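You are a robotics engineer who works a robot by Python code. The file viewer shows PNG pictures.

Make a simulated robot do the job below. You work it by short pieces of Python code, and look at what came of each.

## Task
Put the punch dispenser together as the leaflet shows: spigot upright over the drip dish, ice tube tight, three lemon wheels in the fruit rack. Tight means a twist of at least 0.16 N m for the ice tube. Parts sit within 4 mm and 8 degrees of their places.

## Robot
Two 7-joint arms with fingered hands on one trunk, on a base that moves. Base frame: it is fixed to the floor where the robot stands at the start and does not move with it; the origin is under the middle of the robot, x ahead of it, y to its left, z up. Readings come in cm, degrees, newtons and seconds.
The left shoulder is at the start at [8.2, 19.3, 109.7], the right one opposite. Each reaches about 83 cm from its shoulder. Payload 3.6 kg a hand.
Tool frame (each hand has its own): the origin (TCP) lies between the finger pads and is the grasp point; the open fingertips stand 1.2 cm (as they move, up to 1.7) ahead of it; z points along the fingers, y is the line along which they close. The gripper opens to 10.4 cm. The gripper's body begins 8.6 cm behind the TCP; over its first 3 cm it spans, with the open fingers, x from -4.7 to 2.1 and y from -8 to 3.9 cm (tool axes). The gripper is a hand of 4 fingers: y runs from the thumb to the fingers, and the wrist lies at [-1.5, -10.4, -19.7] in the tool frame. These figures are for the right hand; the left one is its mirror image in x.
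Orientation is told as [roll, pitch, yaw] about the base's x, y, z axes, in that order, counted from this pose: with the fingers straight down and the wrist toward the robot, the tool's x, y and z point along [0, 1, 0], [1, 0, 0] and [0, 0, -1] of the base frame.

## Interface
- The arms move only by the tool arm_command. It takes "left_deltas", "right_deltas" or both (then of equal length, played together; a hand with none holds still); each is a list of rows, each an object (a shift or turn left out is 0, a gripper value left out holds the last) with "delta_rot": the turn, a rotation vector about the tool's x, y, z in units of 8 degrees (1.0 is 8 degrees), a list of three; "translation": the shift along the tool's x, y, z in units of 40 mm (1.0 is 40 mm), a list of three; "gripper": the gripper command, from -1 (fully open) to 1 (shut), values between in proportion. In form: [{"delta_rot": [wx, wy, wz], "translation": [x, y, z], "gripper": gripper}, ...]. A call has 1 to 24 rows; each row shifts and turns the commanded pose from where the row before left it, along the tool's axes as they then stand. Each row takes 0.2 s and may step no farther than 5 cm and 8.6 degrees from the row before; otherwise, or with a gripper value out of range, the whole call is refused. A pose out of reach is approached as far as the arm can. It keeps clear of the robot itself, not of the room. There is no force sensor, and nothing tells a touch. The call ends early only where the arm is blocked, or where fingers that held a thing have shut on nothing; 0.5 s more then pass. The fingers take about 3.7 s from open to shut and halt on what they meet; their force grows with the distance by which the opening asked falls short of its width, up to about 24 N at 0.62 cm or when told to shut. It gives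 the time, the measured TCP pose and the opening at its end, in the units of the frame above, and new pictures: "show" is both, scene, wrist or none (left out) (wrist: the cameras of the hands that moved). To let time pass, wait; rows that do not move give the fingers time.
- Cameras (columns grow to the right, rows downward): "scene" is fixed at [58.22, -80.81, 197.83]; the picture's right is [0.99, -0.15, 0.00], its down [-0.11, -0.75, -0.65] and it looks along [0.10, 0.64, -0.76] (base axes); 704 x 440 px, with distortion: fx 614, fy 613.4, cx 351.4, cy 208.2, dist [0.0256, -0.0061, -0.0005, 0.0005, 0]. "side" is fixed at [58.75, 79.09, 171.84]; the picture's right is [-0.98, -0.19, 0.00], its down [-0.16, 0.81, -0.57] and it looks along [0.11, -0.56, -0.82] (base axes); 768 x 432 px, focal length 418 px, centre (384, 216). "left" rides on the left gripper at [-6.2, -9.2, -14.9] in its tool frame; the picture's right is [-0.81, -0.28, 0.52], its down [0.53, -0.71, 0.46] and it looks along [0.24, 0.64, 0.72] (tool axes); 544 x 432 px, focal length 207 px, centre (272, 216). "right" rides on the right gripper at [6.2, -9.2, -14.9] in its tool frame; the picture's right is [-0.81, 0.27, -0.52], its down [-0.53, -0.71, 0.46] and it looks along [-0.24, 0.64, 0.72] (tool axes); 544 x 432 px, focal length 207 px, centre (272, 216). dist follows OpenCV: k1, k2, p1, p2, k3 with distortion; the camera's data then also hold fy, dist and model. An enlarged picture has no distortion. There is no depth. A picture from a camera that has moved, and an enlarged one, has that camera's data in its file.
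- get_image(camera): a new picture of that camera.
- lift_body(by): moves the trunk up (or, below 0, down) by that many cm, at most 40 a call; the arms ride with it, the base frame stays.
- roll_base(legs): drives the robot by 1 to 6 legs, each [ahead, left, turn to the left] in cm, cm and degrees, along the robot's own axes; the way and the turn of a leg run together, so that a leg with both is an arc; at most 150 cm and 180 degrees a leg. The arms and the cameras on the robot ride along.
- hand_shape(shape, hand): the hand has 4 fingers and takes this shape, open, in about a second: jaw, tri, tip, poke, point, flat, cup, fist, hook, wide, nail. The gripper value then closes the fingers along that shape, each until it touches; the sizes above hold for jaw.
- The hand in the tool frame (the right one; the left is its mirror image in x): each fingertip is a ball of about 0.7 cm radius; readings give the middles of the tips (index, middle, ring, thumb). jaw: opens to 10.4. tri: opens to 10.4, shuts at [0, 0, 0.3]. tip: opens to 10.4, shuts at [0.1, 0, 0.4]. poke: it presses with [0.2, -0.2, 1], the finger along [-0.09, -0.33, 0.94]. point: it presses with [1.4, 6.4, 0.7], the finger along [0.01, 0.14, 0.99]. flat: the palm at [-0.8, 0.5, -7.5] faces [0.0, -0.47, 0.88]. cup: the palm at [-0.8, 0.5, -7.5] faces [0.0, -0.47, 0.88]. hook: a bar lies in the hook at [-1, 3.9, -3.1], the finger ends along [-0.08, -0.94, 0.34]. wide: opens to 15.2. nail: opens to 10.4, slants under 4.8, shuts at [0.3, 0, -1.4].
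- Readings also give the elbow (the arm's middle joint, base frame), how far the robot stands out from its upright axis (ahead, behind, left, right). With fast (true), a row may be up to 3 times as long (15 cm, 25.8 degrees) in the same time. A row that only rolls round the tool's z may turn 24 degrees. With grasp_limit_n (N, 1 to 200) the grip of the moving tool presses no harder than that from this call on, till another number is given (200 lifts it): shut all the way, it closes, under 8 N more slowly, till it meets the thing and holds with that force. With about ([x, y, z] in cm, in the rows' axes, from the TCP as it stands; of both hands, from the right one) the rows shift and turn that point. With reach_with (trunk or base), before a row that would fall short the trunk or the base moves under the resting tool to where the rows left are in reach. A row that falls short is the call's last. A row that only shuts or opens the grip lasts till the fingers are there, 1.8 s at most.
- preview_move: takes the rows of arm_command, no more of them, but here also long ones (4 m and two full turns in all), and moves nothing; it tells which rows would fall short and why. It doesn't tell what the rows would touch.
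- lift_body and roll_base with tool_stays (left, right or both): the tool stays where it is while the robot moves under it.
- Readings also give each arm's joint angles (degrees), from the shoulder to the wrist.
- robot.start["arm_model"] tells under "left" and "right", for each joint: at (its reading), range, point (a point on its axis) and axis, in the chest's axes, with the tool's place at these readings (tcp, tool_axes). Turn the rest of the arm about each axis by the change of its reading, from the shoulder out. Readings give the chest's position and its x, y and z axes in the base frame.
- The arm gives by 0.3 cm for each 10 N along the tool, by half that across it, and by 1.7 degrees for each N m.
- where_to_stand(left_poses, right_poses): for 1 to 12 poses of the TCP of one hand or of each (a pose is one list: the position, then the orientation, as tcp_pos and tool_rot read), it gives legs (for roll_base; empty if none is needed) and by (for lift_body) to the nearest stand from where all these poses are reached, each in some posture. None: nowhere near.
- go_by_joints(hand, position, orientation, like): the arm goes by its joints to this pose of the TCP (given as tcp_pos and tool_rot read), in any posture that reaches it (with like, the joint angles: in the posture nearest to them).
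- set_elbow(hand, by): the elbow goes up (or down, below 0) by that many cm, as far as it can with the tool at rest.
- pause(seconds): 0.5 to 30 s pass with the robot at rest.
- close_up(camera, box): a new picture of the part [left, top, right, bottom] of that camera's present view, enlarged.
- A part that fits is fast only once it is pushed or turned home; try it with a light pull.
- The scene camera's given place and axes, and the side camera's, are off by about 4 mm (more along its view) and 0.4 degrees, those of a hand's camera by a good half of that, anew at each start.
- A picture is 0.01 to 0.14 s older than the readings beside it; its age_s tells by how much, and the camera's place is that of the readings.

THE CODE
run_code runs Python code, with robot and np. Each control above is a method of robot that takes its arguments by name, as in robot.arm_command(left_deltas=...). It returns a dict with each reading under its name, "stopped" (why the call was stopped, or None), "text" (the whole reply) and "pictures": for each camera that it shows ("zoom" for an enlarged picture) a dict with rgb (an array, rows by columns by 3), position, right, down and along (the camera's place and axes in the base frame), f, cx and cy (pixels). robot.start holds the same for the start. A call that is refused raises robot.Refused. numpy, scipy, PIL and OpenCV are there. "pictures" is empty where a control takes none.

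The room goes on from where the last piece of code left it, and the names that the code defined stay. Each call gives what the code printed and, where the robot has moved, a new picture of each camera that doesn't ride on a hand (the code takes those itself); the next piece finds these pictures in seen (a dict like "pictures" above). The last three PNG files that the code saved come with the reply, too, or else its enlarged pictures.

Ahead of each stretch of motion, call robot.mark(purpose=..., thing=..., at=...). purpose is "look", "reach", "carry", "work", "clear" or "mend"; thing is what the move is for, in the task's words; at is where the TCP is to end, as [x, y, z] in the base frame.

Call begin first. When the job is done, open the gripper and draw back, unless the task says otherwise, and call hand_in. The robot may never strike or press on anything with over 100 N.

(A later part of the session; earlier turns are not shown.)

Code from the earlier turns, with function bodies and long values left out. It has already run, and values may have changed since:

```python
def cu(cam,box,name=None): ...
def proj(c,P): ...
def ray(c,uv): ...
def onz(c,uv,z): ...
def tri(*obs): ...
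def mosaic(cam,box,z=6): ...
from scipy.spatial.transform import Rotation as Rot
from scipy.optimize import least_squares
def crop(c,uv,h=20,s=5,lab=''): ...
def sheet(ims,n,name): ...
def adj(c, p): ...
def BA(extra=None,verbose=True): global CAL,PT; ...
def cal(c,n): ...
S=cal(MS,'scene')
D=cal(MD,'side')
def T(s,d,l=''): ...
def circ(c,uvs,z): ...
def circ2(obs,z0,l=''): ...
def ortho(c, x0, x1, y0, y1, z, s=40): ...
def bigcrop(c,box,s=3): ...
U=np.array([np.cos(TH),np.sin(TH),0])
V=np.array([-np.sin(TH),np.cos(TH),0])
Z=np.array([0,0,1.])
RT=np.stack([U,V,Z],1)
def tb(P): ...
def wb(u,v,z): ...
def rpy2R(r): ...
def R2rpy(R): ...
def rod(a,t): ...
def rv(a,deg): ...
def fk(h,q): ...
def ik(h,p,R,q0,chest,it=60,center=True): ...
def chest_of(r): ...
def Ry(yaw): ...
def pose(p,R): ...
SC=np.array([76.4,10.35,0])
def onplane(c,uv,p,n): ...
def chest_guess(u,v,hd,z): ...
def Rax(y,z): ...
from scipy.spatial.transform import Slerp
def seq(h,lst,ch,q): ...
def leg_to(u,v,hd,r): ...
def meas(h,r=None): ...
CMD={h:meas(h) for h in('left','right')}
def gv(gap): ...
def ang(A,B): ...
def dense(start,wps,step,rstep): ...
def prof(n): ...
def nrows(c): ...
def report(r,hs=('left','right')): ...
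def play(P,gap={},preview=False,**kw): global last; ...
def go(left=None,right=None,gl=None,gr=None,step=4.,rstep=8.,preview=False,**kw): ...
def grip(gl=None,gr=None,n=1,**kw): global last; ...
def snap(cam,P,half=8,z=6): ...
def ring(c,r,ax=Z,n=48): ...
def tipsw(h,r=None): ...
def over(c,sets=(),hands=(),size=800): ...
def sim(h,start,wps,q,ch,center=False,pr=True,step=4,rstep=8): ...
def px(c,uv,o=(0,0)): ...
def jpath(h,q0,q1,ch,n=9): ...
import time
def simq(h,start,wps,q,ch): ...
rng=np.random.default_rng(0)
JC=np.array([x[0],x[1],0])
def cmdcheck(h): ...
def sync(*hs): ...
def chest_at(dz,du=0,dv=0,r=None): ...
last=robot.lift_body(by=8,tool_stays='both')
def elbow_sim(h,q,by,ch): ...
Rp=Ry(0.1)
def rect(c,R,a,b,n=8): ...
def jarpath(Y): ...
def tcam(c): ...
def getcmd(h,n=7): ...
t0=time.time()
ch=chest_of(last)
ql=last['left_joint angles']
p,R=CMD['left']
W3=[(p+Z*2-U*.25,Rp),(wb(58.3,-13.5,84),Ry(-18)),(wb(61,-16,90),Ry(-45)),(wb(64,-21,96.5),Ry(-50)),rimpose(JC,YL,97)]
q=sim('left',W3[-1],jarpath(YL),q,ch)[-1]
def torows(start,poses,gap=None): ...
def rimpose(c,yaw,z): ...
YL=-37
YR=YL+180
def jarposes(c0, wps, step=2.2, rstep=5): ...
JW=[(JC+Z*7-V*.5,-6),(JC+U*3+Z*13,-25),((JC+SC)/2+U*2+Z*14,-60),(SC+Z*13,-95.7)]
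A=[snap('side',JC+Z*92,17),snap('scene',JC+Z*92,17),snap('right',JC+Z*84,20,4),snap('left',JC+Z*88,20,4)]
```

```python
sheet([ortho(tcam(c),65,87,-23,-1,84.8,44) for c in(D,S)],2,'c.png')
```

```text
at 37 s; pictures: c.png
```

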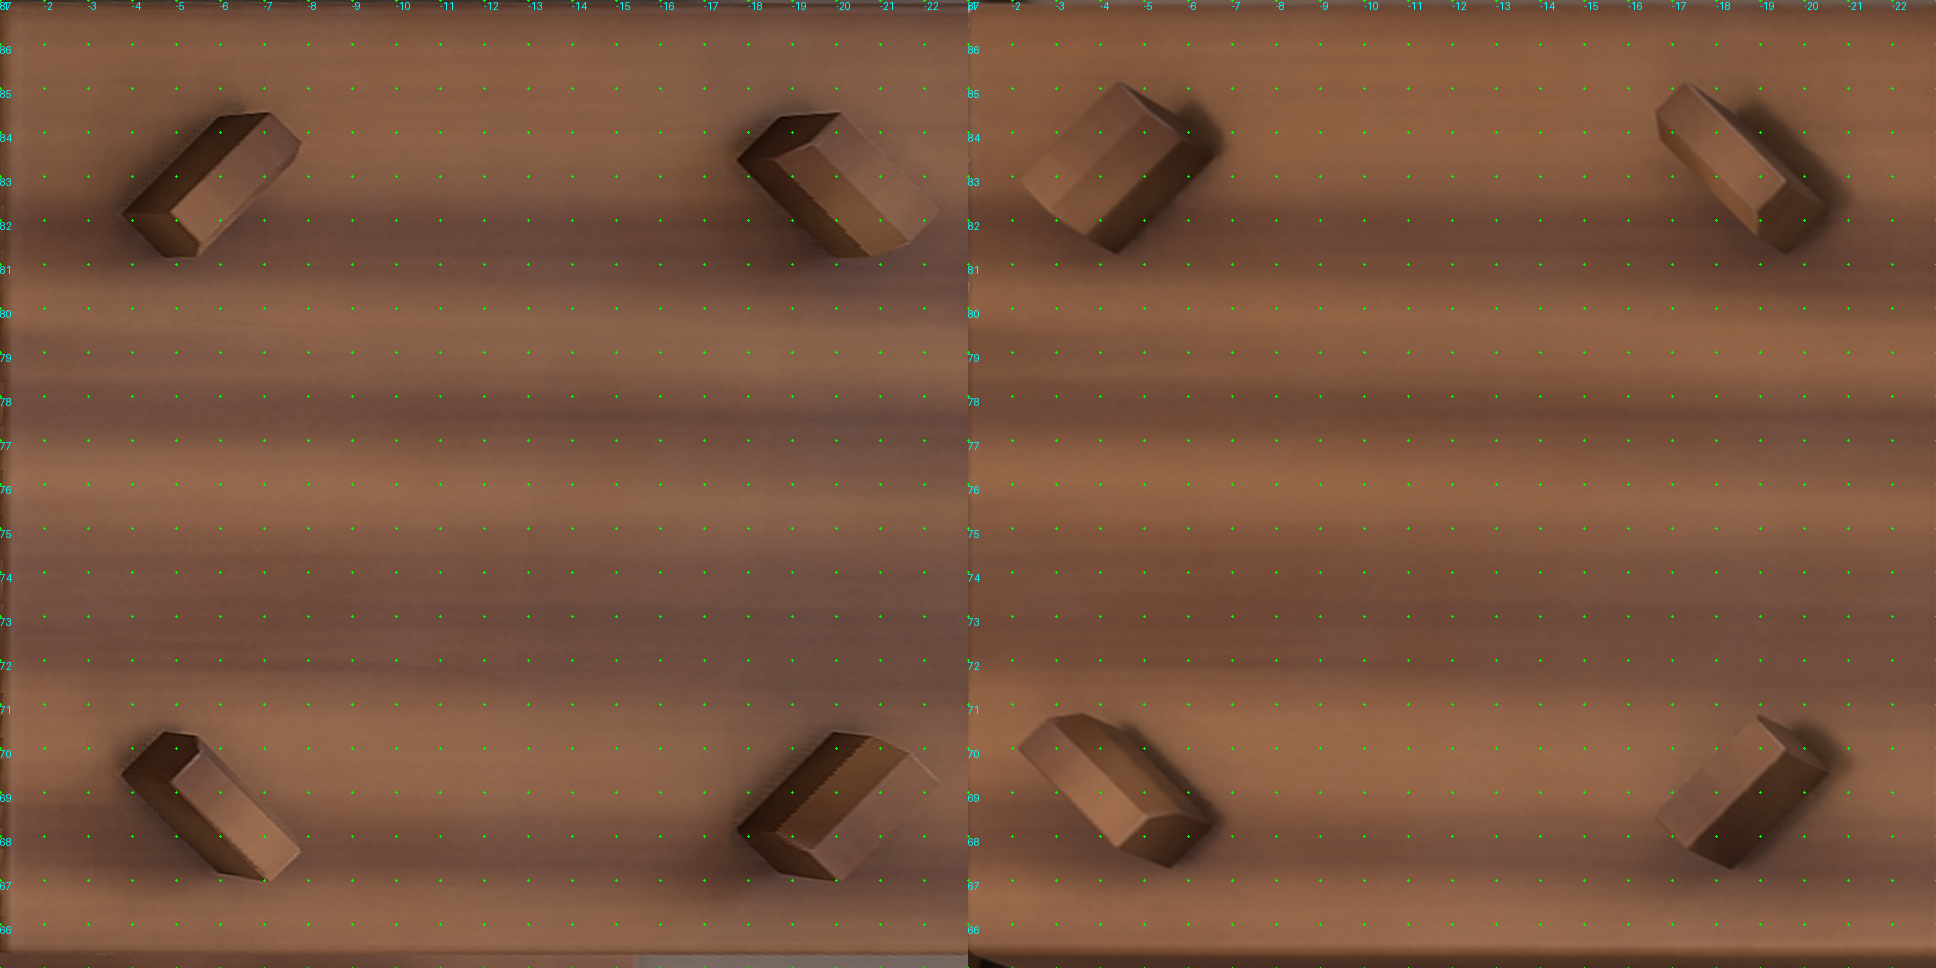

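```python
SC=wb(75.77,-12.17,0);print(SC)
JW=[(JC+Z*7-V*.5,-6),(JC+U*3+Z*13.3,-25),((JC+SC)/2+U*2+Z*14.3,-60),(SC+Z*13.0,-95.7)]
robot.mark(purpose='carry',thing='jar',at=[float(a) for a in rimpose(SC,YL-95.7,103.3)[0].round(1)])
play(jarposes(JC,JW))
def jarsets(c,dz):
    return [ring(c+Z*(93.96+dz),9.03),ring(c+Z*(74.3+dz),9.0),ring(c+Z*(76.0+dz),.7,n=12),ring(c+Z*(77.6+dz)-U*11.4,1.7,U,20),ring(c+Z*(77.6+dz)-U*11.4,.75,U,12)]
A=[snap('side',SC+Z*96,18),snap('scene',SC+Z*96,18),snap('right',SC+Z*94,20,4),snap('left',SC+Z*96,20,4)]
sheet([over(c,jarsets(SC,13)) for c in A],2,'c.png')
```

```text
[76.05 10.25  0.  ]
t 41.9 stopped None chest [37.89, -10.22, 127.3]
left pos [ 80.01  18.29 105.57] tb [ 81.88  -5.62 105.57] rot [-0.2, -0.2, -115.9] gap 0.1 err [0.13 0.17 0.07] [-0.09  0.27 -0.  ]
   q [92.4, 29.1, -62.6, 60.3, 106.4, -108.5, -96.5] elb [ 63.49  11.45 120.93] tips [[-0.71, 0.7, 0.41], [0.97, 0.68, 0.29], [2.52, -0.42, -6.62], [0.11, -0.59, 0.26]]
right pos [ 72.28   2.67 105.73] tb [ 69.97 -18.34 105.73] rot [0.1, -0.1, 63.8] gap 0.0 err [0.05 0.29 0.23] [ 0.13  0.05 -0.3 ]
   q [102.3, 35.6, -88.2, 128.1, 58.7, -66.1, 50.8] elb [ 61.96 -56.02 124.85] tips [[0.95, 0.51, 0.47], [-0.76, 0.51, 0.32], [-2.49, -0.43, -6.65], [-0.09, -0.77, 0.3]]
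["left joints allow a turn about the tool's z of: [80.0, -270.0]", "right joints allow a turn about the tool's z of: [120.0, -210.0]"]
at 42 s; pictures: scene, side, c.png
```

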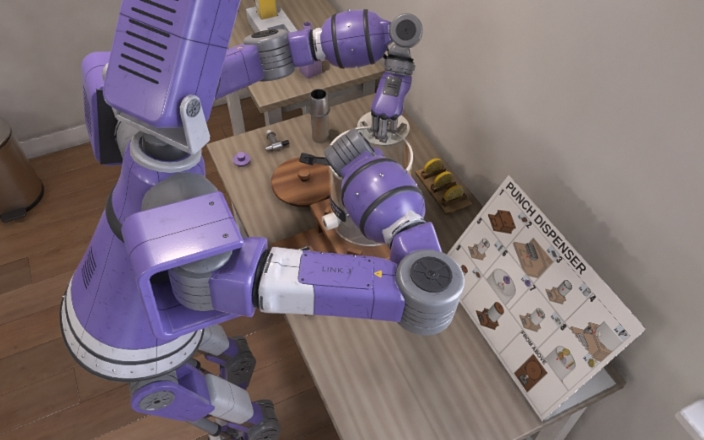

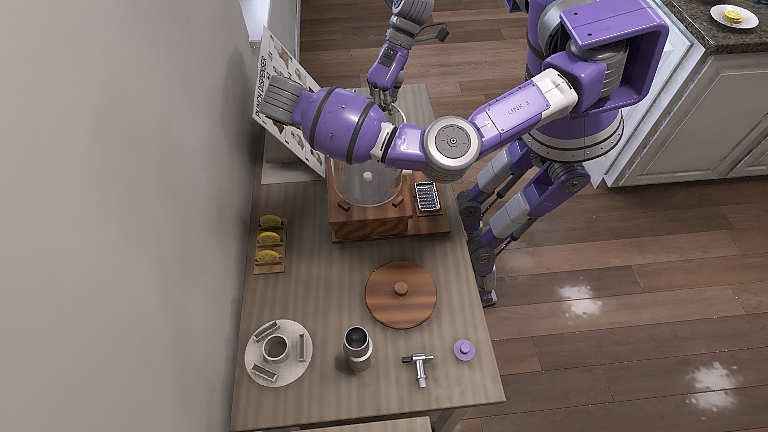

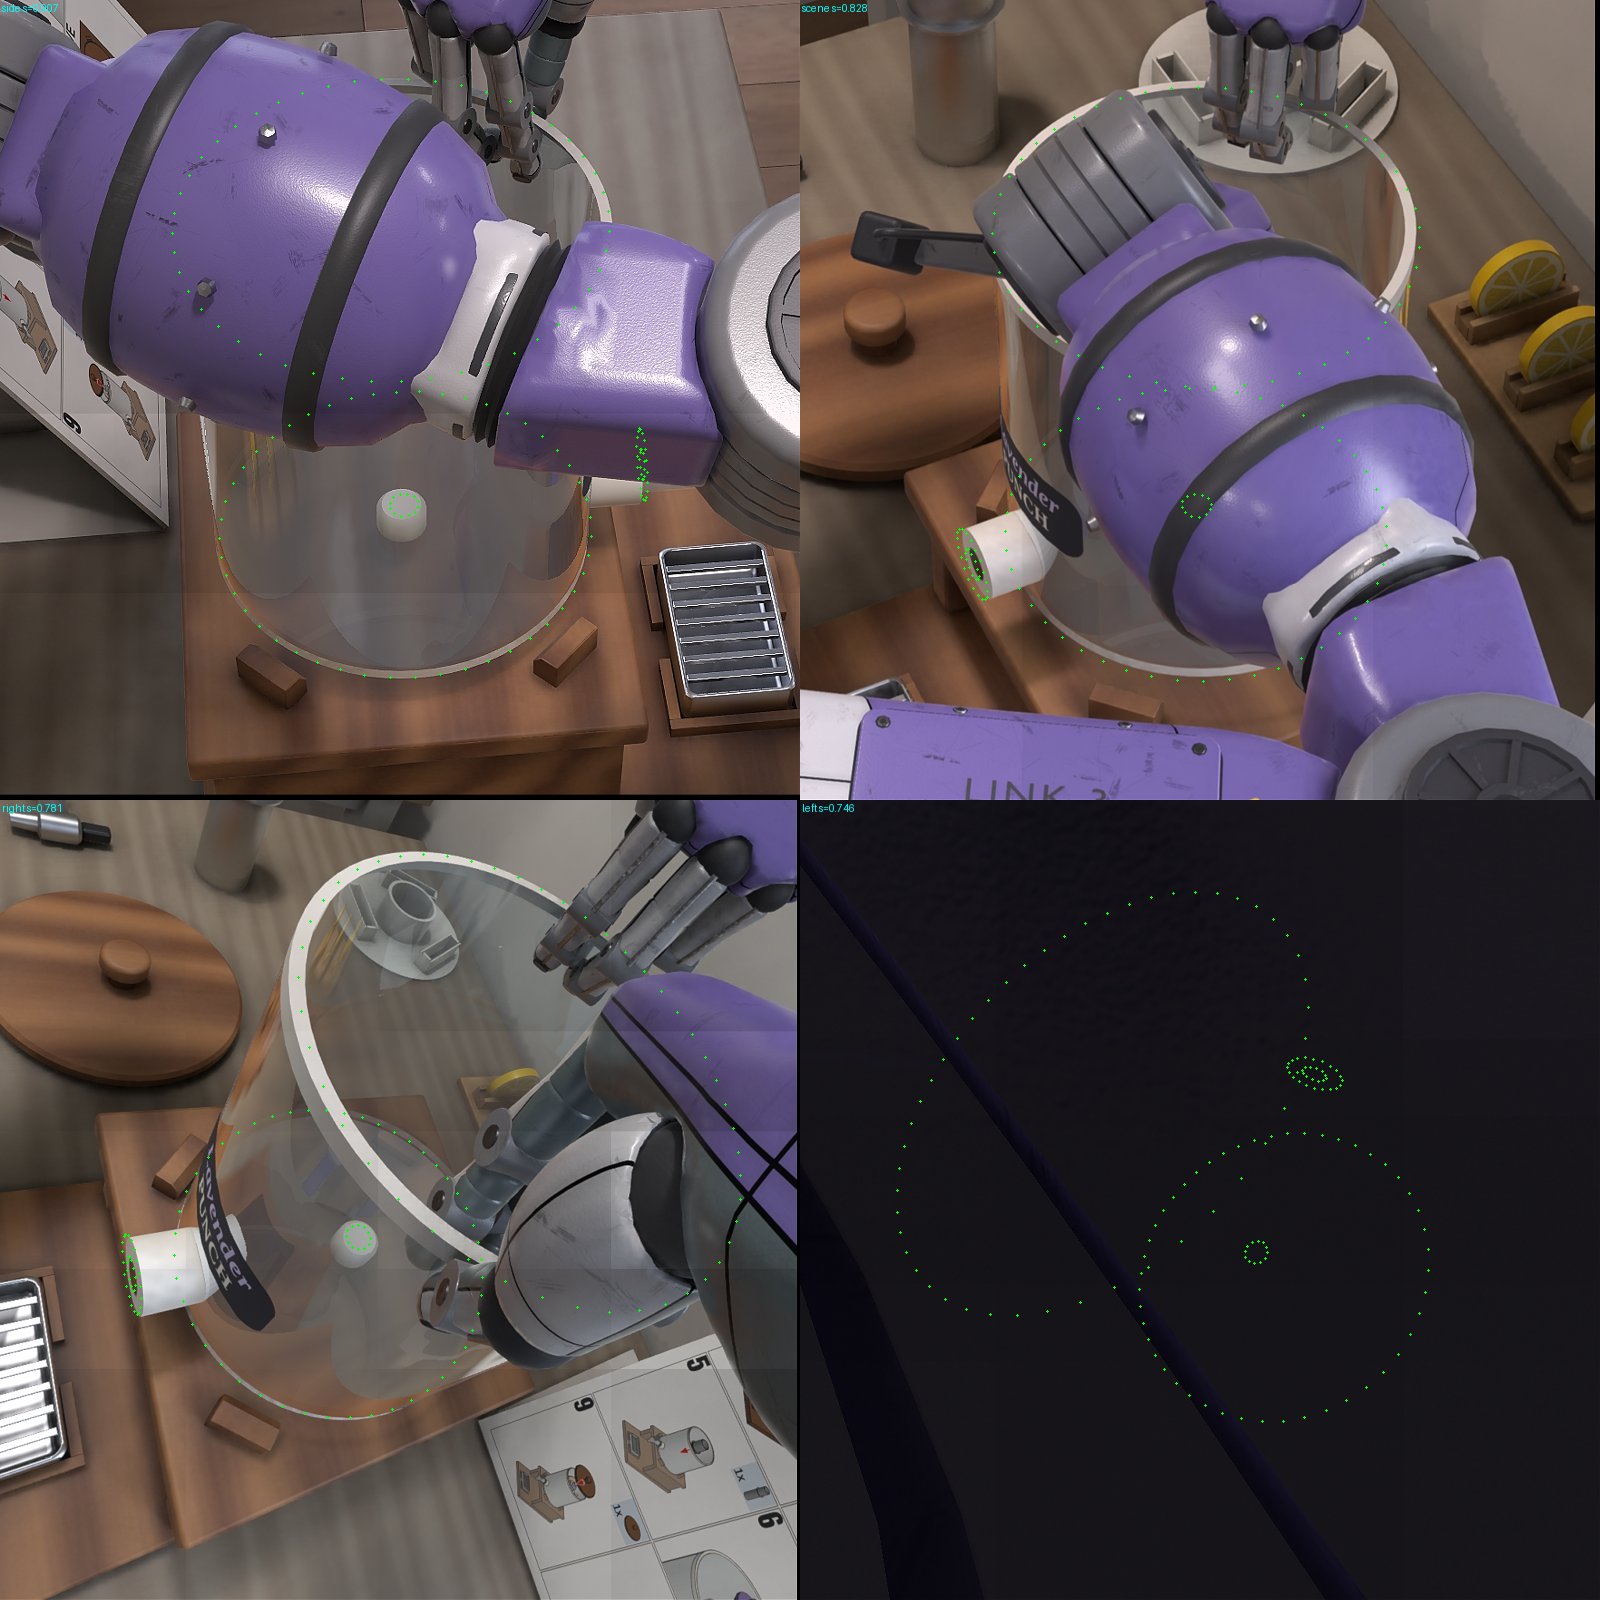

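```python
c0=SC+Z*13.0
play(jarposes(c0,[(c0-U*.12-V*.12-Z*.7,0),(c0-U*.12-V*.12-Z*2.3,0)],step=.6))
A=[snap('side',SC+Z*89,13),snap('scene',SC+Z*89,13),snap('right',SC+Z*88,17,4),snap('scene',SC+Z*104,13)]
sheet([over(c,jarsets(SC,10.8)) for c in A],2,'c.png')
```

```text
t 43.3 stopped None chest [37.85, -10.25, 127.33]
left pos [ 79.78  17.93 103.28] tb [ 81.56  -5.89 103.28] rot [-0.1, -0.1, -115.9] gap 0.09 err [-0.02 -0.04  0.08] [-0.05  0.13 -0.  ]
   q [90.0, 29.1, -62.7, 60.7, 105.0, -106.6, -97.6] elb [ 63.06  11.03 119.72] tips [[-0.84, 0.71, 0.35], [0.97, 0.68, 0.29], [2.52, -0.42, -6.62], [0.11, -0.59, 0.26]]
right pos [ 72.25   2.37 103.43] tb [ 69.85 -18.61 103.43] rot [-0.1, -0.3, 63.9] gap 0.0 err [0.1  0.14 0.23] [ 0.23 -0.22 -0.2 ]
   q [99.2, 36.2, -89.8, 128.2, 54.4, -64.8, 51.0] elb [ 61.92 -56.19 123.3 ] tips [[0.95, 0.51, 0.47], [-0.76, 0.51, 0.32], [-2.49, -0.43, -6.65], [-0.09, -0.77, 0.3]]
["left joints allow a turn about the tool's z of: [80.0, -250.0]", "right joints allow a turn about the tool's z of: [120.0, -210.0]"]
at 43 s; pictures: scene, side, c.png
```

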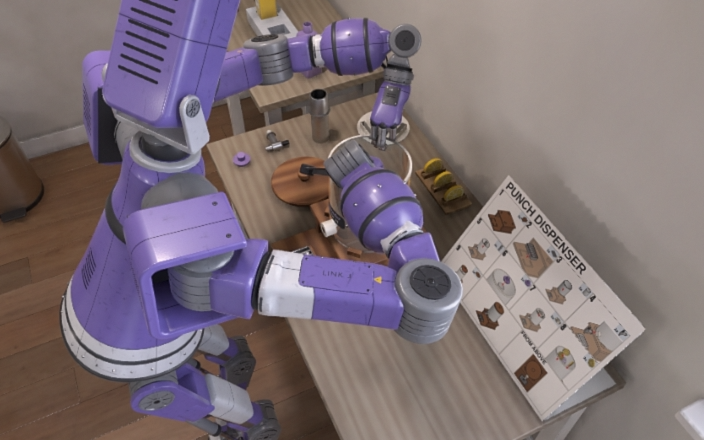

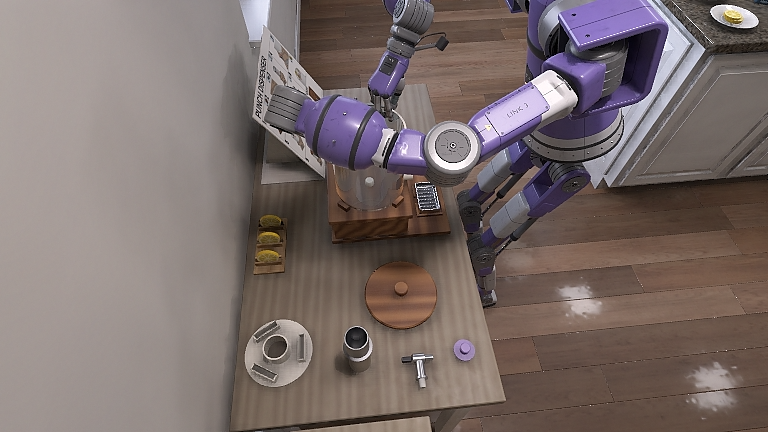

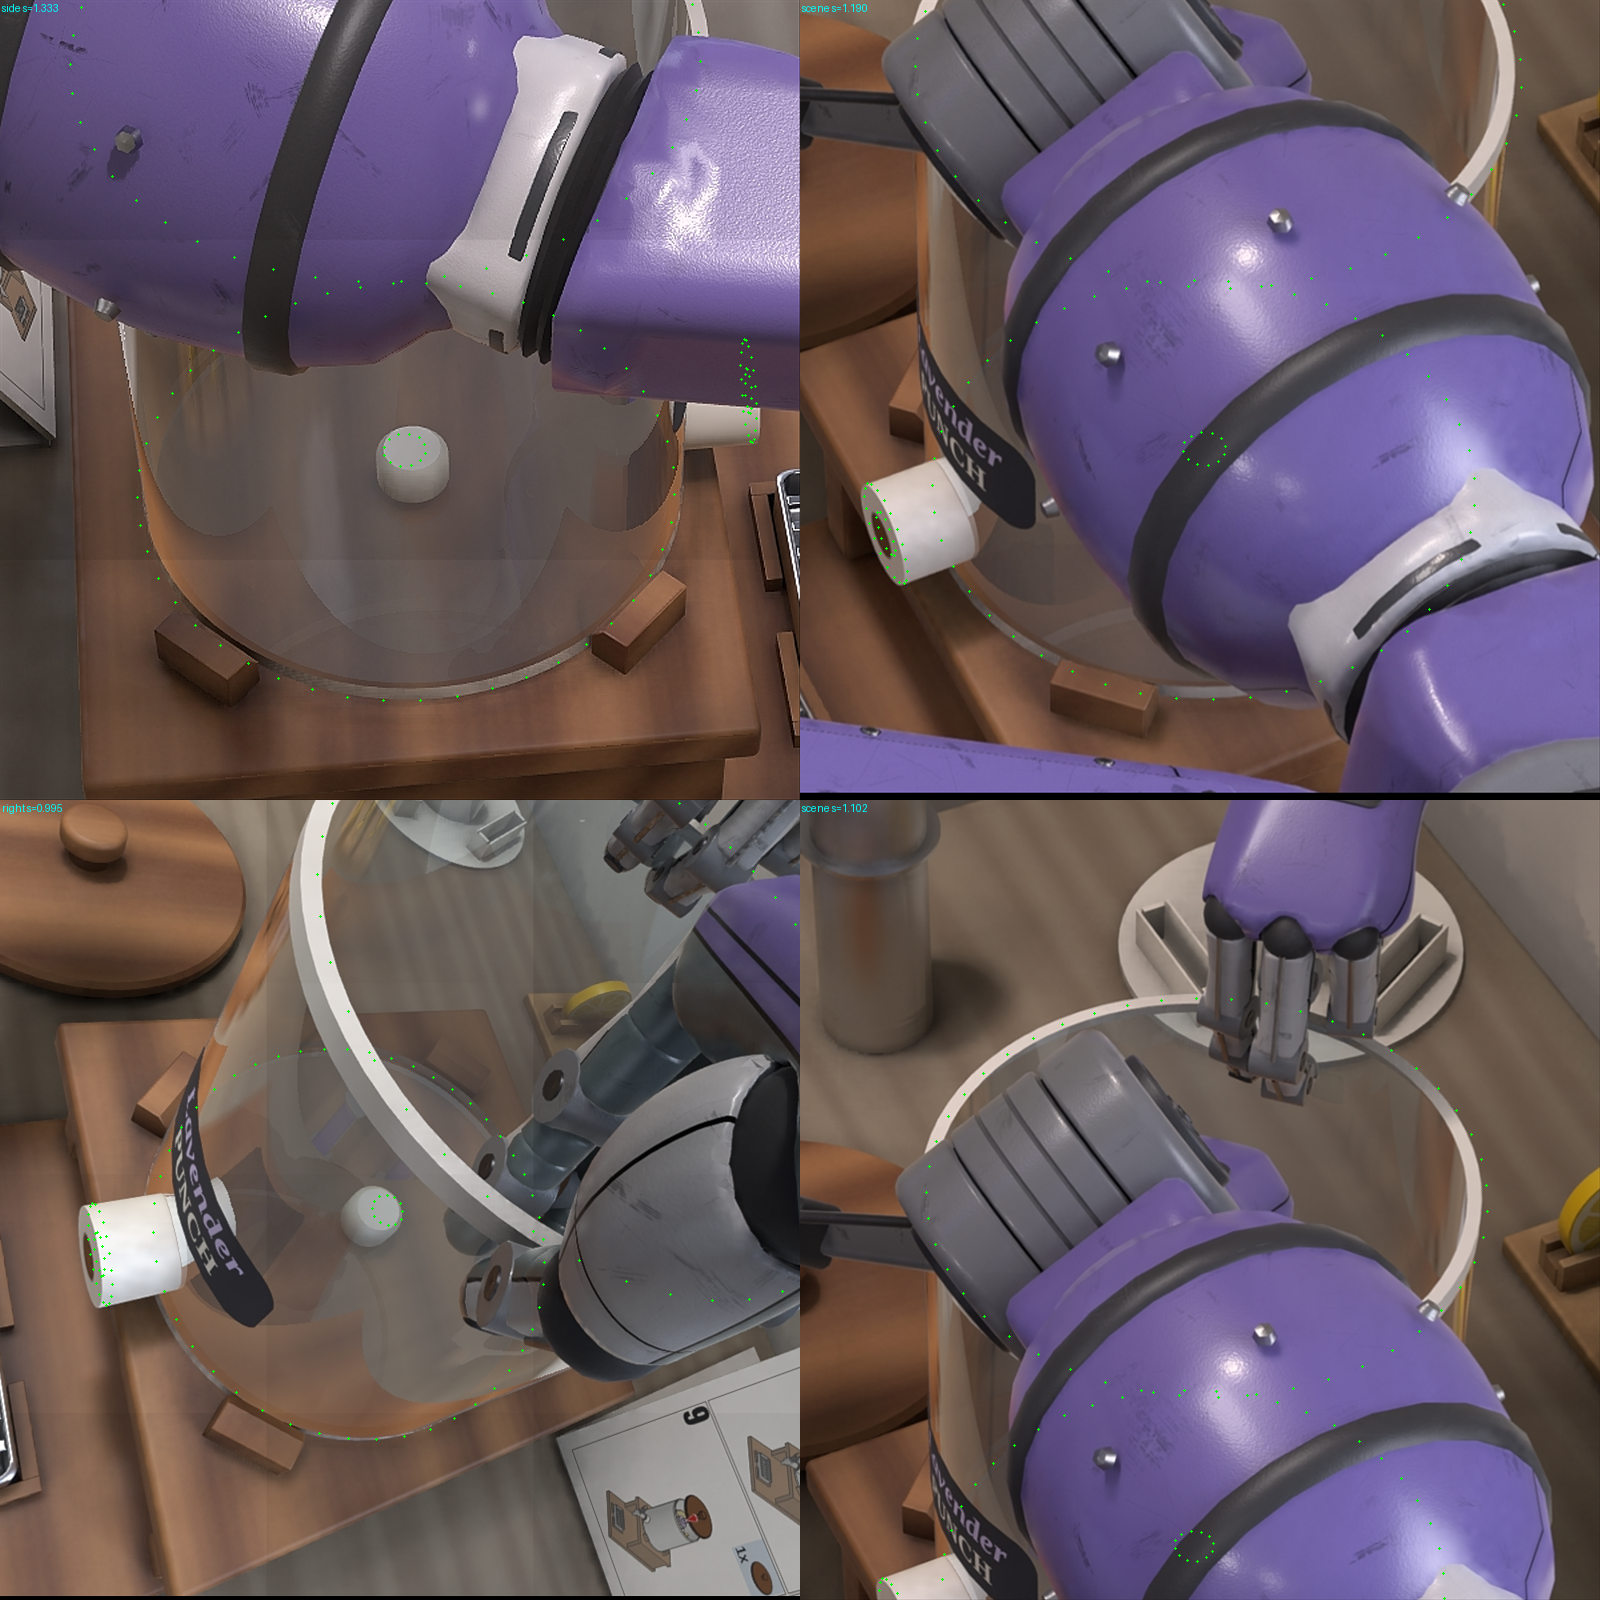

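```python
for s,d,l in[((304,443),(1218,1813),'nozzle'),((442,402),(1030,1826),'lever'),((371,423),(1130,1822),'body'),((323,341),(1157.5,1995),'stem'),((334,364),(1150,1940),'flange')]:
    print(tb(T(s,d,l)))
Dn=snap('side',[57,52,75],14)
sheet([ortho(tcam(c),64,75,28,40,75.7,70) for c in(Dn,S)],2,'c.png')
```

```text
nozzle [52.95 49.49 75.3 ] [0.02, 0.02]
[65.   32.08 75.3 ]
lever [59.81 51.34 75.33] [0.08, 0.08]
[72.1  31.86 75.33]
body [56.21 50.45 75.26] [0.03, 0.03]
[68.39 32.05 75.26]
stem [54.31 56.48 75.4 ] [0.01, 0.01]
[68.32 38.37 75.4 ]
flange [54.8  54.64 75.49] [0.04, 0.04]
[68.25 36.47 75.49]
at 43 s; pictures: c.png
```

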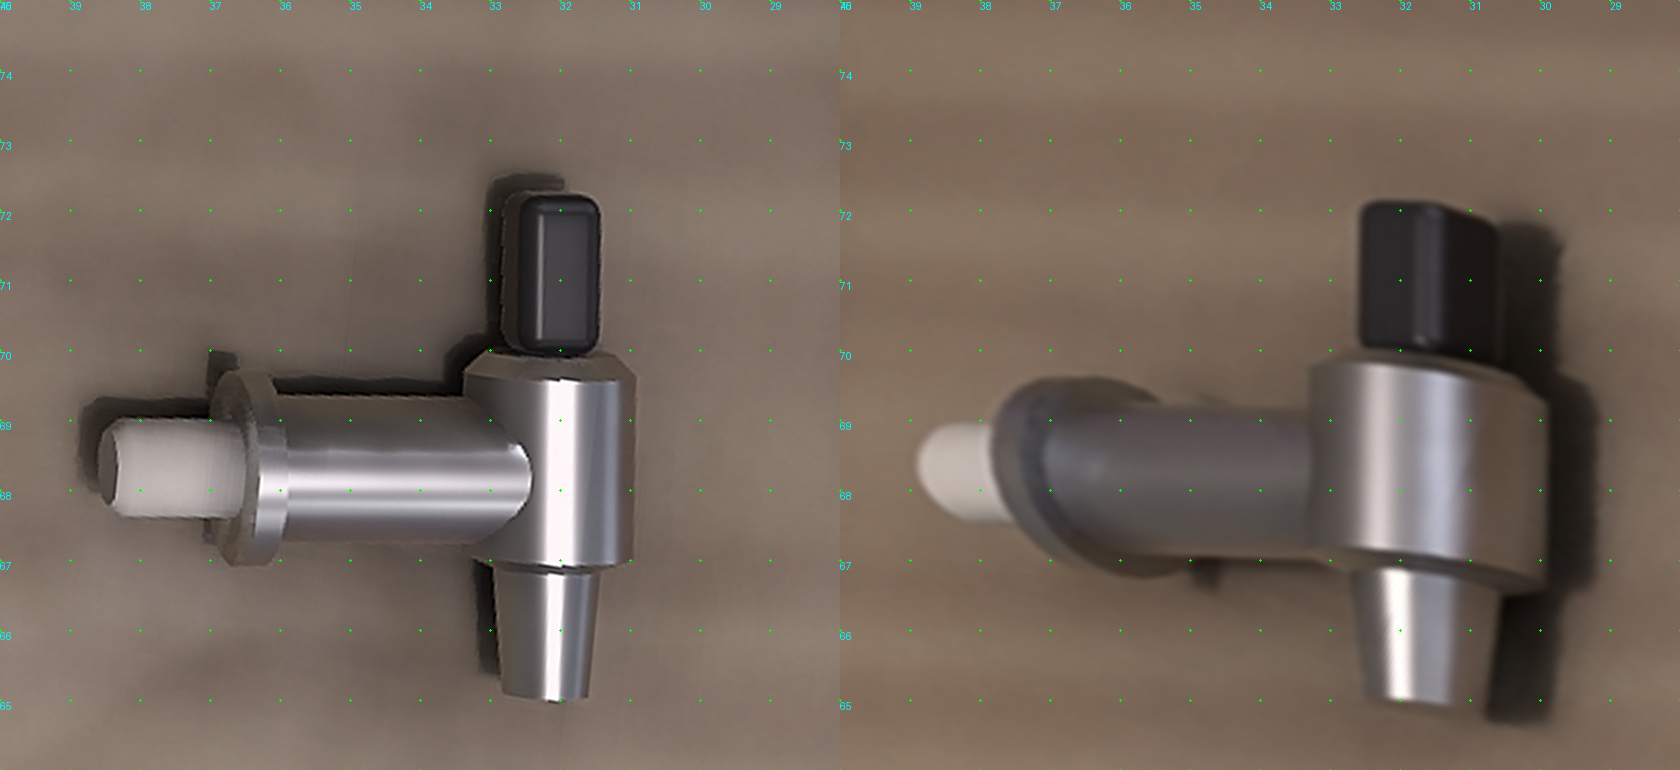

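```python
ch=chest_of(last);ql=last['left_joint angles']
s0=rv(Z,-.5)@rv(U,2)@V;l0=rv(Z,-.5)@U
Rs0=np.stack([s0,np.cross(l0,s0),l0],1)   # spigot frame: x stem, y side, z lever
FL0=wb(68.3,36.5,75.45)                    # flange face centre
Rgs=rv(U,6+2)@rv(V,14)@Ry(-.5)
pgs=FL0-s0*1.85-Rgs[:,2]*(.36+.12)
sp_t=Rgs.T@(FL0-pgs);sp_R=Rgs.T@Rs0
HOLE=SC-U*11.4+Z*88.4
def sp_pose(F,Rs=RT):
    R=Rs@sp_R.T;return F-R@sp_t,R
p,R=CMD['left']
W4=[(p+Z*4.5,R),(wb(75,9,107),Ry(-90)),(wb(67,28,92),rv(U,4)@rv(V,8)@Ry(-25)),(pgs+Z*3.5,Rgs)]
q=sim('left',CMD['left'],W4,ql,ch)[-1];print()
W5=[(pgs,Rgs),(pgs+Z*7-U*2-V*2,Rgs),(wb(58,8,88),Slerp([0,1],Rot.from_matrix([Rgs,sp_pose(HOLE)[1]]))(.65).as_matrix()),sp_pose(HOLE-U*5.5),sp_pose(HOLE)]
q=sim('left',W4[-1],W5,q,ch)[-1]
go(left=W4,preview=True);go(left=W4+W5,preview=True)
```

```text
[  92   29  -62   61  106 -108  -96] e 0.0 m 7 tcp [ 82.  -6. 105.] elb [ 63.  11. 121.] wr [ 90.   1. 125.]
[  93   30  -61   63  107 -109  -92] e 0.0 m 6 tcp [ 82.  -6. 108.] elb [ 63.  12. 122.] wr [ 89.   1. 127.]
[  91   35  -59   69  108 -104  -85] e 0.0 m 11 tcp [ 81.  -4. 108.] elb [ 62.  14. 121.] wr [ 88.   4. 127.]
[  89   43  -57   76  109 -101  -79] e 0.0 m 14 tcp [ 80.  -2. 108.] elb [ 59.  18. 121.] wr [ 85.   7. 127.]
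[ 85  50 -55  82 111 -97 -74] e 0.0 m 18 tcp [ 78.   2. 107.] elb [ 56.  21. 120.] wr [ 83.  11. 127.]
[ 82  58 -53  87 112 -93 -71] e 0.0 m 22 tcp [ 77.   5. 107.] elb [ 53.  24. 121.] wr [ 80.  15. 127.]
[ 79  65 -52  90 113 -89 -68] e 0.0 m 26 tcp [ 75.   8. 107.] elb [ 49.  26. 121.] wr [ 77.  19. 127.]
[ 76  71 -51  93 114 -84 -65] e 0.0 m 31 tcp [ 74.  11. 107.] elb [ 47.  27. 122.] wr [ 75.  21. 126.]
[ 73  77 -51  96 115 -79 -62] e 0.0 m 36 tcp [ 73.  13. 106.] elb [ 44.  28. 123.] wr [ 72.  23. 126.]
[ 69  83 -52  98 115 -72 -59] e 0.0 m 43 tcp [ 71.  16. 104.] elb [ 41.  29. 125.] wr [ 70.  25. 125.]
[ 65  89 -54 100 116 -65 -57] e 0.0 m 44 tcp [ 70.  18. 103.] elb [ 39.  30. 126.] wr [ 67.  27. 123.]
[ 62  93 -57 101 117 -58 -55] e 0.0 m 43 tcp [ 69.  20. 101.] elb [ 37.  30. 127.] wr [ 65.  28. 121.]
[ 59  96 -60 101 117 -50 -52] e 0.0 m 43 tcp [68. 23. 99.] elb [ 36.  30. 128.] wr [ 63.  30. 119.]
[ 57  97 -63 100 116 -44 -48] e 0.0 m 44 tcp [67. 25. 96.] elb [ 36.  30. 129.] wr [ 62.  31. 117.]
[ 55  97 -66  98 114 -38 -43] e 0.0 m 46 tcp [67. 27. 94.] elb [ 36.  30. 128.] wr [ 61.  32. 115.]
[ 52  95 -67  95 108 -34 -34] e 0.0 m 49 tcp [67. 29. 91.] elb [ 36.  30. 127.] wr [ 61.  32. 112.]
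[ 50  91 -68  91  99 -31 -23] e 0.0 m 53 tcp [67. 30. 88.] elb [ 37.  30. 126.] wr [ 61.  33. 109.]
[ 49  86 -69  85  90 -29 -12] e 0.0 m 59 tcp [68. 32. 85.] elb [ 39.  29. 123.] wr [ 62.  33. 106.]
[ 49  81 -70  78  81 -28  -2] e 0.0 m 66 tcp [68. 34. 81.] elb [ 40.  29. 121.] wr [ 63.  33. 103.]
[ 48  78 -70  74  78 -27   2] e 0.0 m 69 tcp [68. 35. 79.] elb [ 41.  28. 119.] wr [ 63.  33. 101.]

[ 48  75 -71  71  79 -26   0] e 0.0 m 69 tcp [68. 35. 77.] elb [ 42.  28. 118.] wr [63. 33. 99.]
[ 47  77 -71  74  76 -26   4] e 0.0 m 70 tcp [68. 34. 78.] elb [ 41.  28. 119.] wr [ 62.  33. 100.]
[ 48  84 -71  85  71 -28  12] e 0.0 m 59 tcp [67. 33. 82.] elb [ 39.  29. 122.] wr [ 61.  32. 103.]
[ 46  89 -71  91  77 -22   7] e 0.0 m 53 tcp [66. 31. 84.] elb [ 38.  30. 124.] wr [ 59.  32. 105.]
[ 45  92 -73  93 100 -14 -15] e 0.0 m 51 tcp [65. 30. 84.] elb [ 37.  30. 126.] wr [ 57.  32. 105.]
[ 53  94 -85  95 144 -11 -61] e 0.0 m 20 tcp [64. 28. 85.] elb [ 36.  30. 127.] wr [ 55.  32. 105.]
[  90   97 -120   96  164  -16  -86] e 0.2 m 0 tcp [64. 25. 86.] elb [ 34.  30. 126.] wr [ 53.  32. 104.]
[ 116  102 -143   97  164  -23  -92] e 0.0 m 0 tcp [63. 23. 86.] elb [ 31.  29. 124.] wr [ 52.  32. 103.]
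[ 126  106 -147   98  164  -29  -99] e 3.8 m 0 tcp [62. 20. 87.] elb [ 29.  29. 122.] wr [ 52.  32. 104.]
[ 131  110 -147   98  164  -36 -104] e 7.6 m 0 tcp [61. 18. 87.] elb [ 28.  28. 121.] wr [ 52.  33. 105.]
[ 135  114 -147   99  164  -42 -108] e 10.7 m 0 tcp [60. 15. 88.] elb [ 27.  28. 119.] wr [ 51.  33. 105.]
[ 139  118 -147   99  164  -49 -112] e 13.5 m 0 tcp [59. 12. 88.] elb [ 26.  27. 118.] wr [ 51.  33. 105.]
[ 144  123 -147   99  161  -56 -112] e 15.7 m 0 tcp [58.  9. 88.] elb [ 24.  26. 115.] wr [ 50.  33. 105.]
[ 165  147 -147   95  127  -79  -91] e 8.1 m 0 tcp [57.  6. 88.] elb [ 24.  17. 104.] wr [49. 30. 98.]
[ 166  147 -147   97  127  -82  -94] e 11.4 m 0 tcp [57.  2. 88.] elb [ 24.  17. 104.] wr [50. 30. 99.]
[ 166  147 -147  100  128  -83  -97] e 15.2 m 0 tcp [56. -2. 88.] elb [ 25.  17. 104.] wr [ 51.  29. 100.]
[ 167  147 -147  102  129  -84 -100] e 19.0 m 0 tcp [56. -6. 88.] elb [ 25.  17. 103.] wr [ 52.  28. 101.]
[ 170  147 -147  103  129  -87 -102] e 22.8 m 0 tcp [ 56. -10.  88.] elb [ 26.  17. 103.] wr [ 53.  28. 102.]
[ 170  147 -147   99  130  -92 -105] e 24.4 m 0 tcp [ 57. -12.  89.] elb [ 26.  17. 103.] wr [ 52.  29. 101.]
[ 170  147 -147   94  130  -92 -103] e 25.3 m 0 tcp [ 61. -12.  89.] elb [ 26.  17. 103.] wr [51. 30. 99.]
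[ 170  147 -147   92  129  -92 -102] e 25.8 m 0 tcp [ 62. -12.  89.] elb [ 26.  17. 103.] wr [51. 31. 98.]
20 rows: every row is in reach
left fingertips at the last pose, as now bent (base frame): [[56.3, 52.4, 78.8], [55.8, 54.1, 79.1], [56.3, 54.8, 86.2], [54.9, 52.8, 79.4]]
40 rows: left hand would fall short: row 17, 18, 19, 20, 21, 22, 23, 24 (row 17: joint 3, 5 at its end (1 is at the shoulder); short by 1.8 cm and 5.0 degrees; another posture of the arm reaches the last pose; with reach_with the robot looks for a place from which the rows are in reach)
left fingertips at the last pose, as now bent (base frame): [[62.7, 6.1, 89.1], [64.3, 6.8, 89.2], [63.0, 13.8, 89.8], [63.3, 6.9, 87.9]]
at 43 s; pictures: scene, side
```

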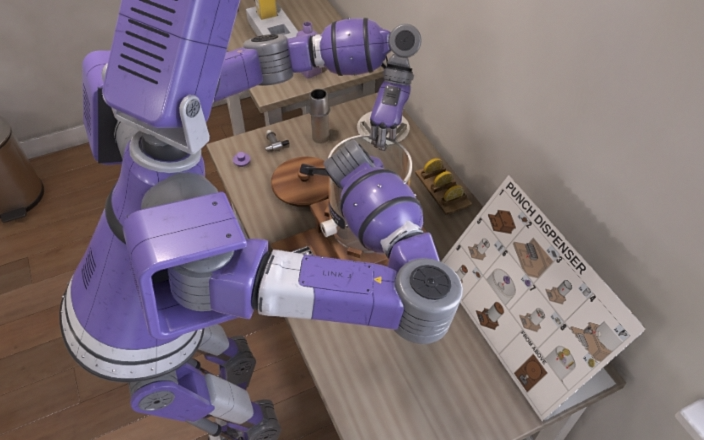

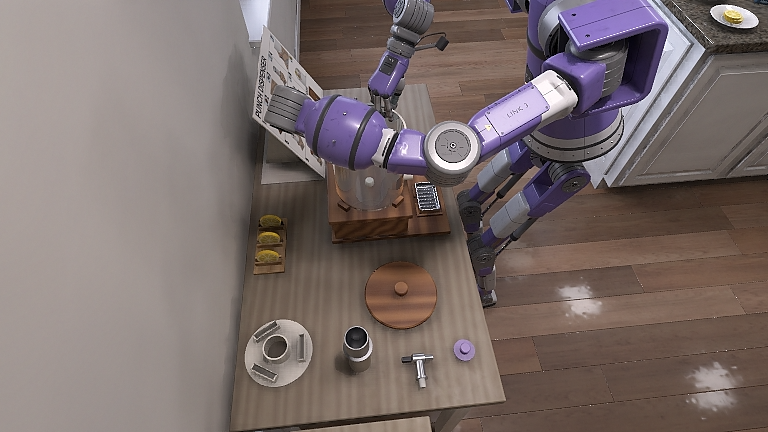

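```python
def simq2(h,start,wps,q,ch):
    f,c=dense(start,wps,4,8);worst=0;mm=99;m6=999
    for a in prof(nrows(c)):
        p,R=f(a);q,e,m=ik(h,p,R,q,ch,it=5,center=False);worst=max(worst,e);mm=min(mm,m);m6=min(m6,abs(q[5]))
        if e>4: break
    return q,worst,mm,m6,c
for like in([4,29,-9,97,139,-85,-108],[10,10,10,70,120,-100,-100],[-10,30,30,70,100,-100,-100]): 
    q,e,m=ik('left',*sp_pose(HOLE),like,ch,center=False);P=fk('left',q)[2];print(np.round(q),e,m,tb(ch[0]+P[3]@ch[1].T),tb(ch[0]+P[5]@ch[1].T))
W4=[(p+Z*4.5,R),(wb(77,9,104),Ry(-100)),(wb(67,25,88),rv(U,4)@rv(V,4)@Ry(-45)),(pgs+Z*3.5,Rgs)]
print(simq2('left',CMD['left'],W4,ql,ch))
qg=simq2('left',CMD['left'],W4+[(pgs,Rgs)],ql,ch)[0]
res=[]
for i in range(400):
    x=rng.uniform([56,5,84,-90,-50,-40],[70,25,95,-10,20,20])
    wps=[(pgs+Z*4,Rgs),(wb(*x[:3]),rv(U,x[4])@rv(V,x[5])@Ry(x[3])),sp_pose(HOLE-U*5.5+V*4+Z*1),sp_pose(HOLE-U*3)]
    q,w,mm,m6,c=simq2('left',(pgs,Rgs),wps,qg,ch)
    if w<.5: res.append((mm,m6,c,x,q,wps))
res.sort(key=lambda r:-r[0]+r[2]);print(len(res))
for r in res[:10]: print(round(r[0]),round(r[1]),round(r[2]),np.round(r[3]),np.round(r[4]))
```

```text
[  14.   23.  -11.   71.  139.  -92. -116.] 0.0035452886918802447 23.051140141079017 [36.69 10.13 97.69] [61.74 10.   83.18]
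[  14.    9.    9.   71.  120. -103. -107.] 0.000534674236258027 11.535973670745136 [36.47  3.95 95.92] [61.75 10.   83.18]
[  14.    6.   15.   71.  115. -107. -105.] 0.0031293967572578493 7.974688534438698 [36.81  2.25 95.68] [61.74 10.   83.18]
(array([ 48.37,  77.58, -70.22,  74.4 ,  77.84, -27.52,   1.94]), np.float64(0.009421154046206689), np.float64(6.466304807838313), np.float64(25.730549042020165), np.float64(18.45534561872045))
32
31 0 18 [ 65.  22.  85. -12.  -9. -22.] [ 41.  49. -84.  76.  12.  81.  25.]
31 2 19 [ 66.  21.  87. -26.   7.  -3.] [ 25.  46. -56.  76.  -5.  80.  37.]
31 1 19 [ 69.  14.  88. -43.  -6. -32.] [ 43.  50. -87.  76.  14.  81.  23.]
31 5 19 [ 60.  21.  89. -38.   4. -30.] [ 42.  50. -85.  76.  13.  81.  24.]
31 2 19 [ 63.   7.  85. -30. -26. -39.] [ 42.  50. -85.  76.  13.  81.  24.]
31 4 19 [ 58.   5.  86. -54. -22. -39.] [ 46.  50. -91.  76.  16.  82.  22.]
31 5 20 [ 65.  19.  85. -41.   0. -40.] [ 43.  50. -87.  76.  14.  81.  24.]
30 4 20 [ 57.  25.  89. -35.   9. -28.] [  52.   49. -101.   76.   22.   83.   18.]
28 4 20 [ 68.   6.  85. -16. -18.  -7.] [ 11.  33. -25.  76. -29.  85.  55.]
27 0 21 [ 59.   5.  88. -73. -17. -40.] [ 50.  49. -98.  76.  21.  83.  19.]
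at 43 s; pictures: none, as the robot has not moved
```

```python
qa=simq2('left',(pgs,Rgs),[(pgs+Z*8-U*2-V*2,Rgs)],qg,ch)[0]
for like in([25,46,-56,76,-5,80,37],[42,50,-85,76,13,81,24],[14,23,-11,71,139,-92,-116]):
    q1,e,m=ik('left',*sp_pose(HOLE-U*7+V*5+Z*2),like,ch,center=False);print(e,m);jpath('left',qa,q1,ch,8)
```

```text
0.009563646040064095 31.262674587259937
[ 48  87 -70  90  70 -30  14] tcp [66. 33. 84.] rpy [ 8. 14. 18.] elb [ 38.  30. 124.] wr [ 61.  31. 106.]
[ 44  83 -68  89  60 -14  17] tcp [72. 28. 83.] rpy [7. 0. 9.] elb [ 39.  29. 121.] wr [ 61.  29. 102.]
[ 40  78 -66  88  50   3  20] tcp [75. 22. 82.] rpy [  5. -13.  -2.] elb [ 40.  28. 119.] wr [61. 27. 99.]
[ 36  73 -63  87  39  19  23] tcp [76. 15. 83.] rpy [  3. -27. -13.] elb [ 40.  28. 116.] wr [61. 25. 96.]
[ 31  69 -61  86  29  35  26] tcp [74.  8. 85.] rpy [  0. -40. -24.] elb [ 40.  27. 114.] wr [60. 22. 93.]
[ 27  64 -59  85  19  51  29] tcp [70.  1. 86.] rpy [ -2. -52. -36.] elb [ 40.  26. 112.] wr [58. 20. 90.]
[ 23  60 -56  84   8  68  32] tcp [63. -4. 89.] rpy [ -3. -64. -49.] elb [ 39.  24. 109.] wr [57. 17. 88.]
[ 18  55 -54  83  -2  84  34] tcp [55. -7. 91.] rpy [ -0. -76. -67.] elb [ 38.  23. 107.] wr [55. 15. 85.]
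0.008014405679316045 30.045538288285783
[ 48  87 -70  90  70 -30  14] tcp [66. 33. 84.] rpy [ 8. 14. 18.] elb [ 38.  30. 124.] wr [ 61.  31. 106.]
[ 47  83 -72  89  62 -13  15] tcp [71. 29. 82.] rpy [7. 2. 8.] elb [ 39.  29. 122.] wr [ 61.  29. 102.]
[ 46  79 -75  88  54   3  16] tcp [74. 23. 81.] rpy [  6. -10.  -3.] elb [ 40.  29. 120.] wr [60. 27. 99.]
[ 44  75 -77  87  46  19  18] tcp [74. 16. 81.] rpy [  4. -23. -14.] elb [ 41.  28. 118.] wr [60. 25. 96.]
[ 43  71 -79  86  37  36  19] tcp [73.  9. 83.] rpy [  2. -35. -26.] elb [ 41.  27. 116.] wr [59. 23. 93.]
[ 42  67 -81  85  29  52  20] tcp [69.  2. 85.] rpy [  0. -48. -39.] elb [ 42.  26. 114.] wr [58. 20. 90.]
[ 40  63 -83  84  21  69  21] tcp [63. -4. 87.] rpy [ -1. -62. -51.] elb [ 42.  25. 112.] wr [56. 18. 87.]
[ 39  59 -85  83  13  85  22] tcp [55. -7. 91.] rpy [ -0. -76. -67.] elb [ 42.  24. 110.] wr [55. 15. 85.]
0.0003290090814355496 20.33610169661796
[ 48  87 -70  90  70 -30  14] tcp [66. 33. 84.] rpy [ 8. 14. 18.] elb [ 38.  30. 124.] wr [ 61.  31. 106.]
[ 41  79 -61  89  81 -39  -4] tcp [65. 25. 80.] rpy [-1. 21.  3.] elb [ 40.  29. 120.] wr [ 63.  27. 102.]
[ 34  71 -52  88  91 -48 -23] tcp [63. 17. 78.] rpy [-14.  22. -16.] elb [ 41.  27. 115.] wr [65. 24. 99.]
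[ 27  63 -42  87 102 -57 -42] tcp [61.  9. 78.] rpy [-28.  12. -33.] elb [ 40.  25. 111.] wr [65. 20. 96.]
[ 20  55 -33  86 112 -67 -60] tcp [59.  1. 79.] rpy [-35.  -6. -44.] elb [ 39.  23. 108.] wr [64. 18. 94.]
[ 13  46 -24  85 123 -76 -79] tcp [57. -4. 83.] rpy [-36. -29. -49.] elb [ 37.  20. 104.] wr [62. 16. 91.]
[  6  38 -14  84 133 -85 -98] tcp [56. -7. 86.] rpy [-29. -54. -51.] elb [ 34.  17. 102.] wr [59. 15. 88.]
[  -1   30   -5   83  144  -94 -116] tcp [55. -7. 91.] rpy [ -0. -76. -67.] elb [ 30.  14. 100.] wr [55. 15. 85.]
at 43 s; pictures: none, as the robot has not moved
```

```python
play({h:[(CMD[h][0]+U*.3,CMD[h][1])] for h in('left','right')})
robot.mark(purpose='clear',thing='jar',at=[80.0,18.0,107.7])
grip(gl=3.2)
robot.mark(purpose='reach',thing='spigot',at=[float(a) for a in pgs.round(1)])
p,R=CMD['left']
W4=[(p+Z*4.5,R),(wb(77,9,104),Ry(-100)),(wb(67,25,88),rv(U,4)@rv(V,4)@Ry(-45)),(pgs+Z*3.0,Rgs)]
if go(left=W4,preview=True): go(left=W4)
def spsets(F,Rs):
    s,n,l=Rs.T
    return [ring(F,1.4,s,24),ring(F+s*1.65,.7,s,12),ring(F+s*1.9,.52,s,10),ring(F-s*4.45-l*3.3,.6,l,10),ring(F-s*4.45+l*1.3,1.15,l,16),ring(F-s*4.45-l*1.35,1.15,l,16),F-s*4.45+l*3.85]
A=[snap('side',pgs+Z*2,7),snap('scene',pgs+Z*2,7),snap('left',pgs+Z*1,7),snap('right',pgs+Z*2,7)]
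sheet([over(c,spsets(FL0,Rs0),['left']) for c in A],2,'c.png')
```

```text
t 43.8 stopped None chest [37.9, -10.33, 127.37]
left pos [ 79.9   18.05 103.23] tb [ 81.71  -5.81 103.23] rot [-0.2, -0.3, -115.8] gap 0.09 err [-0.18 -0.01  0.03] [-0.18  0.31  0.1 ]
   q [90.2, 28.6, -62.8, 59.7, 104.9, -106.8, -98.0] elb [ 63.12  11.09 119.69] tips [[-0.84, 0.71, 0.35], [0.97, 0.68, 0.29], [2.52, -0.42, -6.62], [0.11, -0.59, 0.26]]
right pos [ 72.29   2.4  103.42] tb [ 69.9  -18.6  103.42] rot [0.2, -0.2, 64.0] gap 0.0 err [-0.15  0.08  0.22] [ 0.27  0.09 -0.1 ]
   q [99.2, 36.2, -89.8, 127.8, 54.8, -64.5, 50.5] elb [ 61.92 -56.19 123.3 ] tips [[0.95, 0.51, 0.47], [-0.76, 0.51, 0.32], [-2.49, -0.43, -6.65], [-0.09, -0.77, 0.3]]
["left joints allow a turn about the tool's z of: [80.0, -250.0]", "right joints allow a turn about the tool's z of: [120.0, -210.0]"]
t 45.4 stopped None chest [37.97, -10.36, 127.4]
left pos [ 79.98  18.01 103.25] tb [ 81.77  -5.88 103.25] rot [-0.2, 0.0, -115.9] gap 3.28 err [-0.1  -0.05  0.05] [ 0.09  0.18 -0.  ]
   q [90.1, 28.6, -62.9, 59.7, 104.7, -106.6, -98.1] elb [ 63.65  11.42 119.79] tips [[-0.78, 2.19, 0.42], [0.92, 2.29, 0.34], [2.48, -0.68, -5.56], [0.06, -2.34, 0.25]]
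["left joints allow a turn about the tool's z of: [80.0, -250.0]"]
20 rows: every row is in reach
left fingertips at the last pose, as now bent (base frame): [[57.7, 52.9, 77.9], [57.3, 54.5, 78.1], [55.7, 54.8, 84.7], [53.2, 52.2, 79.2]]
t 49.9 stopped None chest [37.95, -10.34, 127.41]
left pos [55.76 52.96 78.87] tb [68.69 34.58 78.87] rot [8.1, 13.6, 18.1] gap 3.29 err [0.28 0.08 0.02] [ 0.09 -0.32 -0.17]
   q [50.8, 76.6, -73.4, 72.8, 79.1, -26.4, 1.1] elb [ 41.71  27.91 118.99] tips [[-0.79, 2.26, 0.41], [0.92, 2.29, 0.34], [2.48, -0.68, -5.56], [0.06, -2.34, 0.25]]
["left joints allow a turn about the tool's z of: [0.0, 0.0]"]
at 50 s; pictures: scene, side, c.png
```

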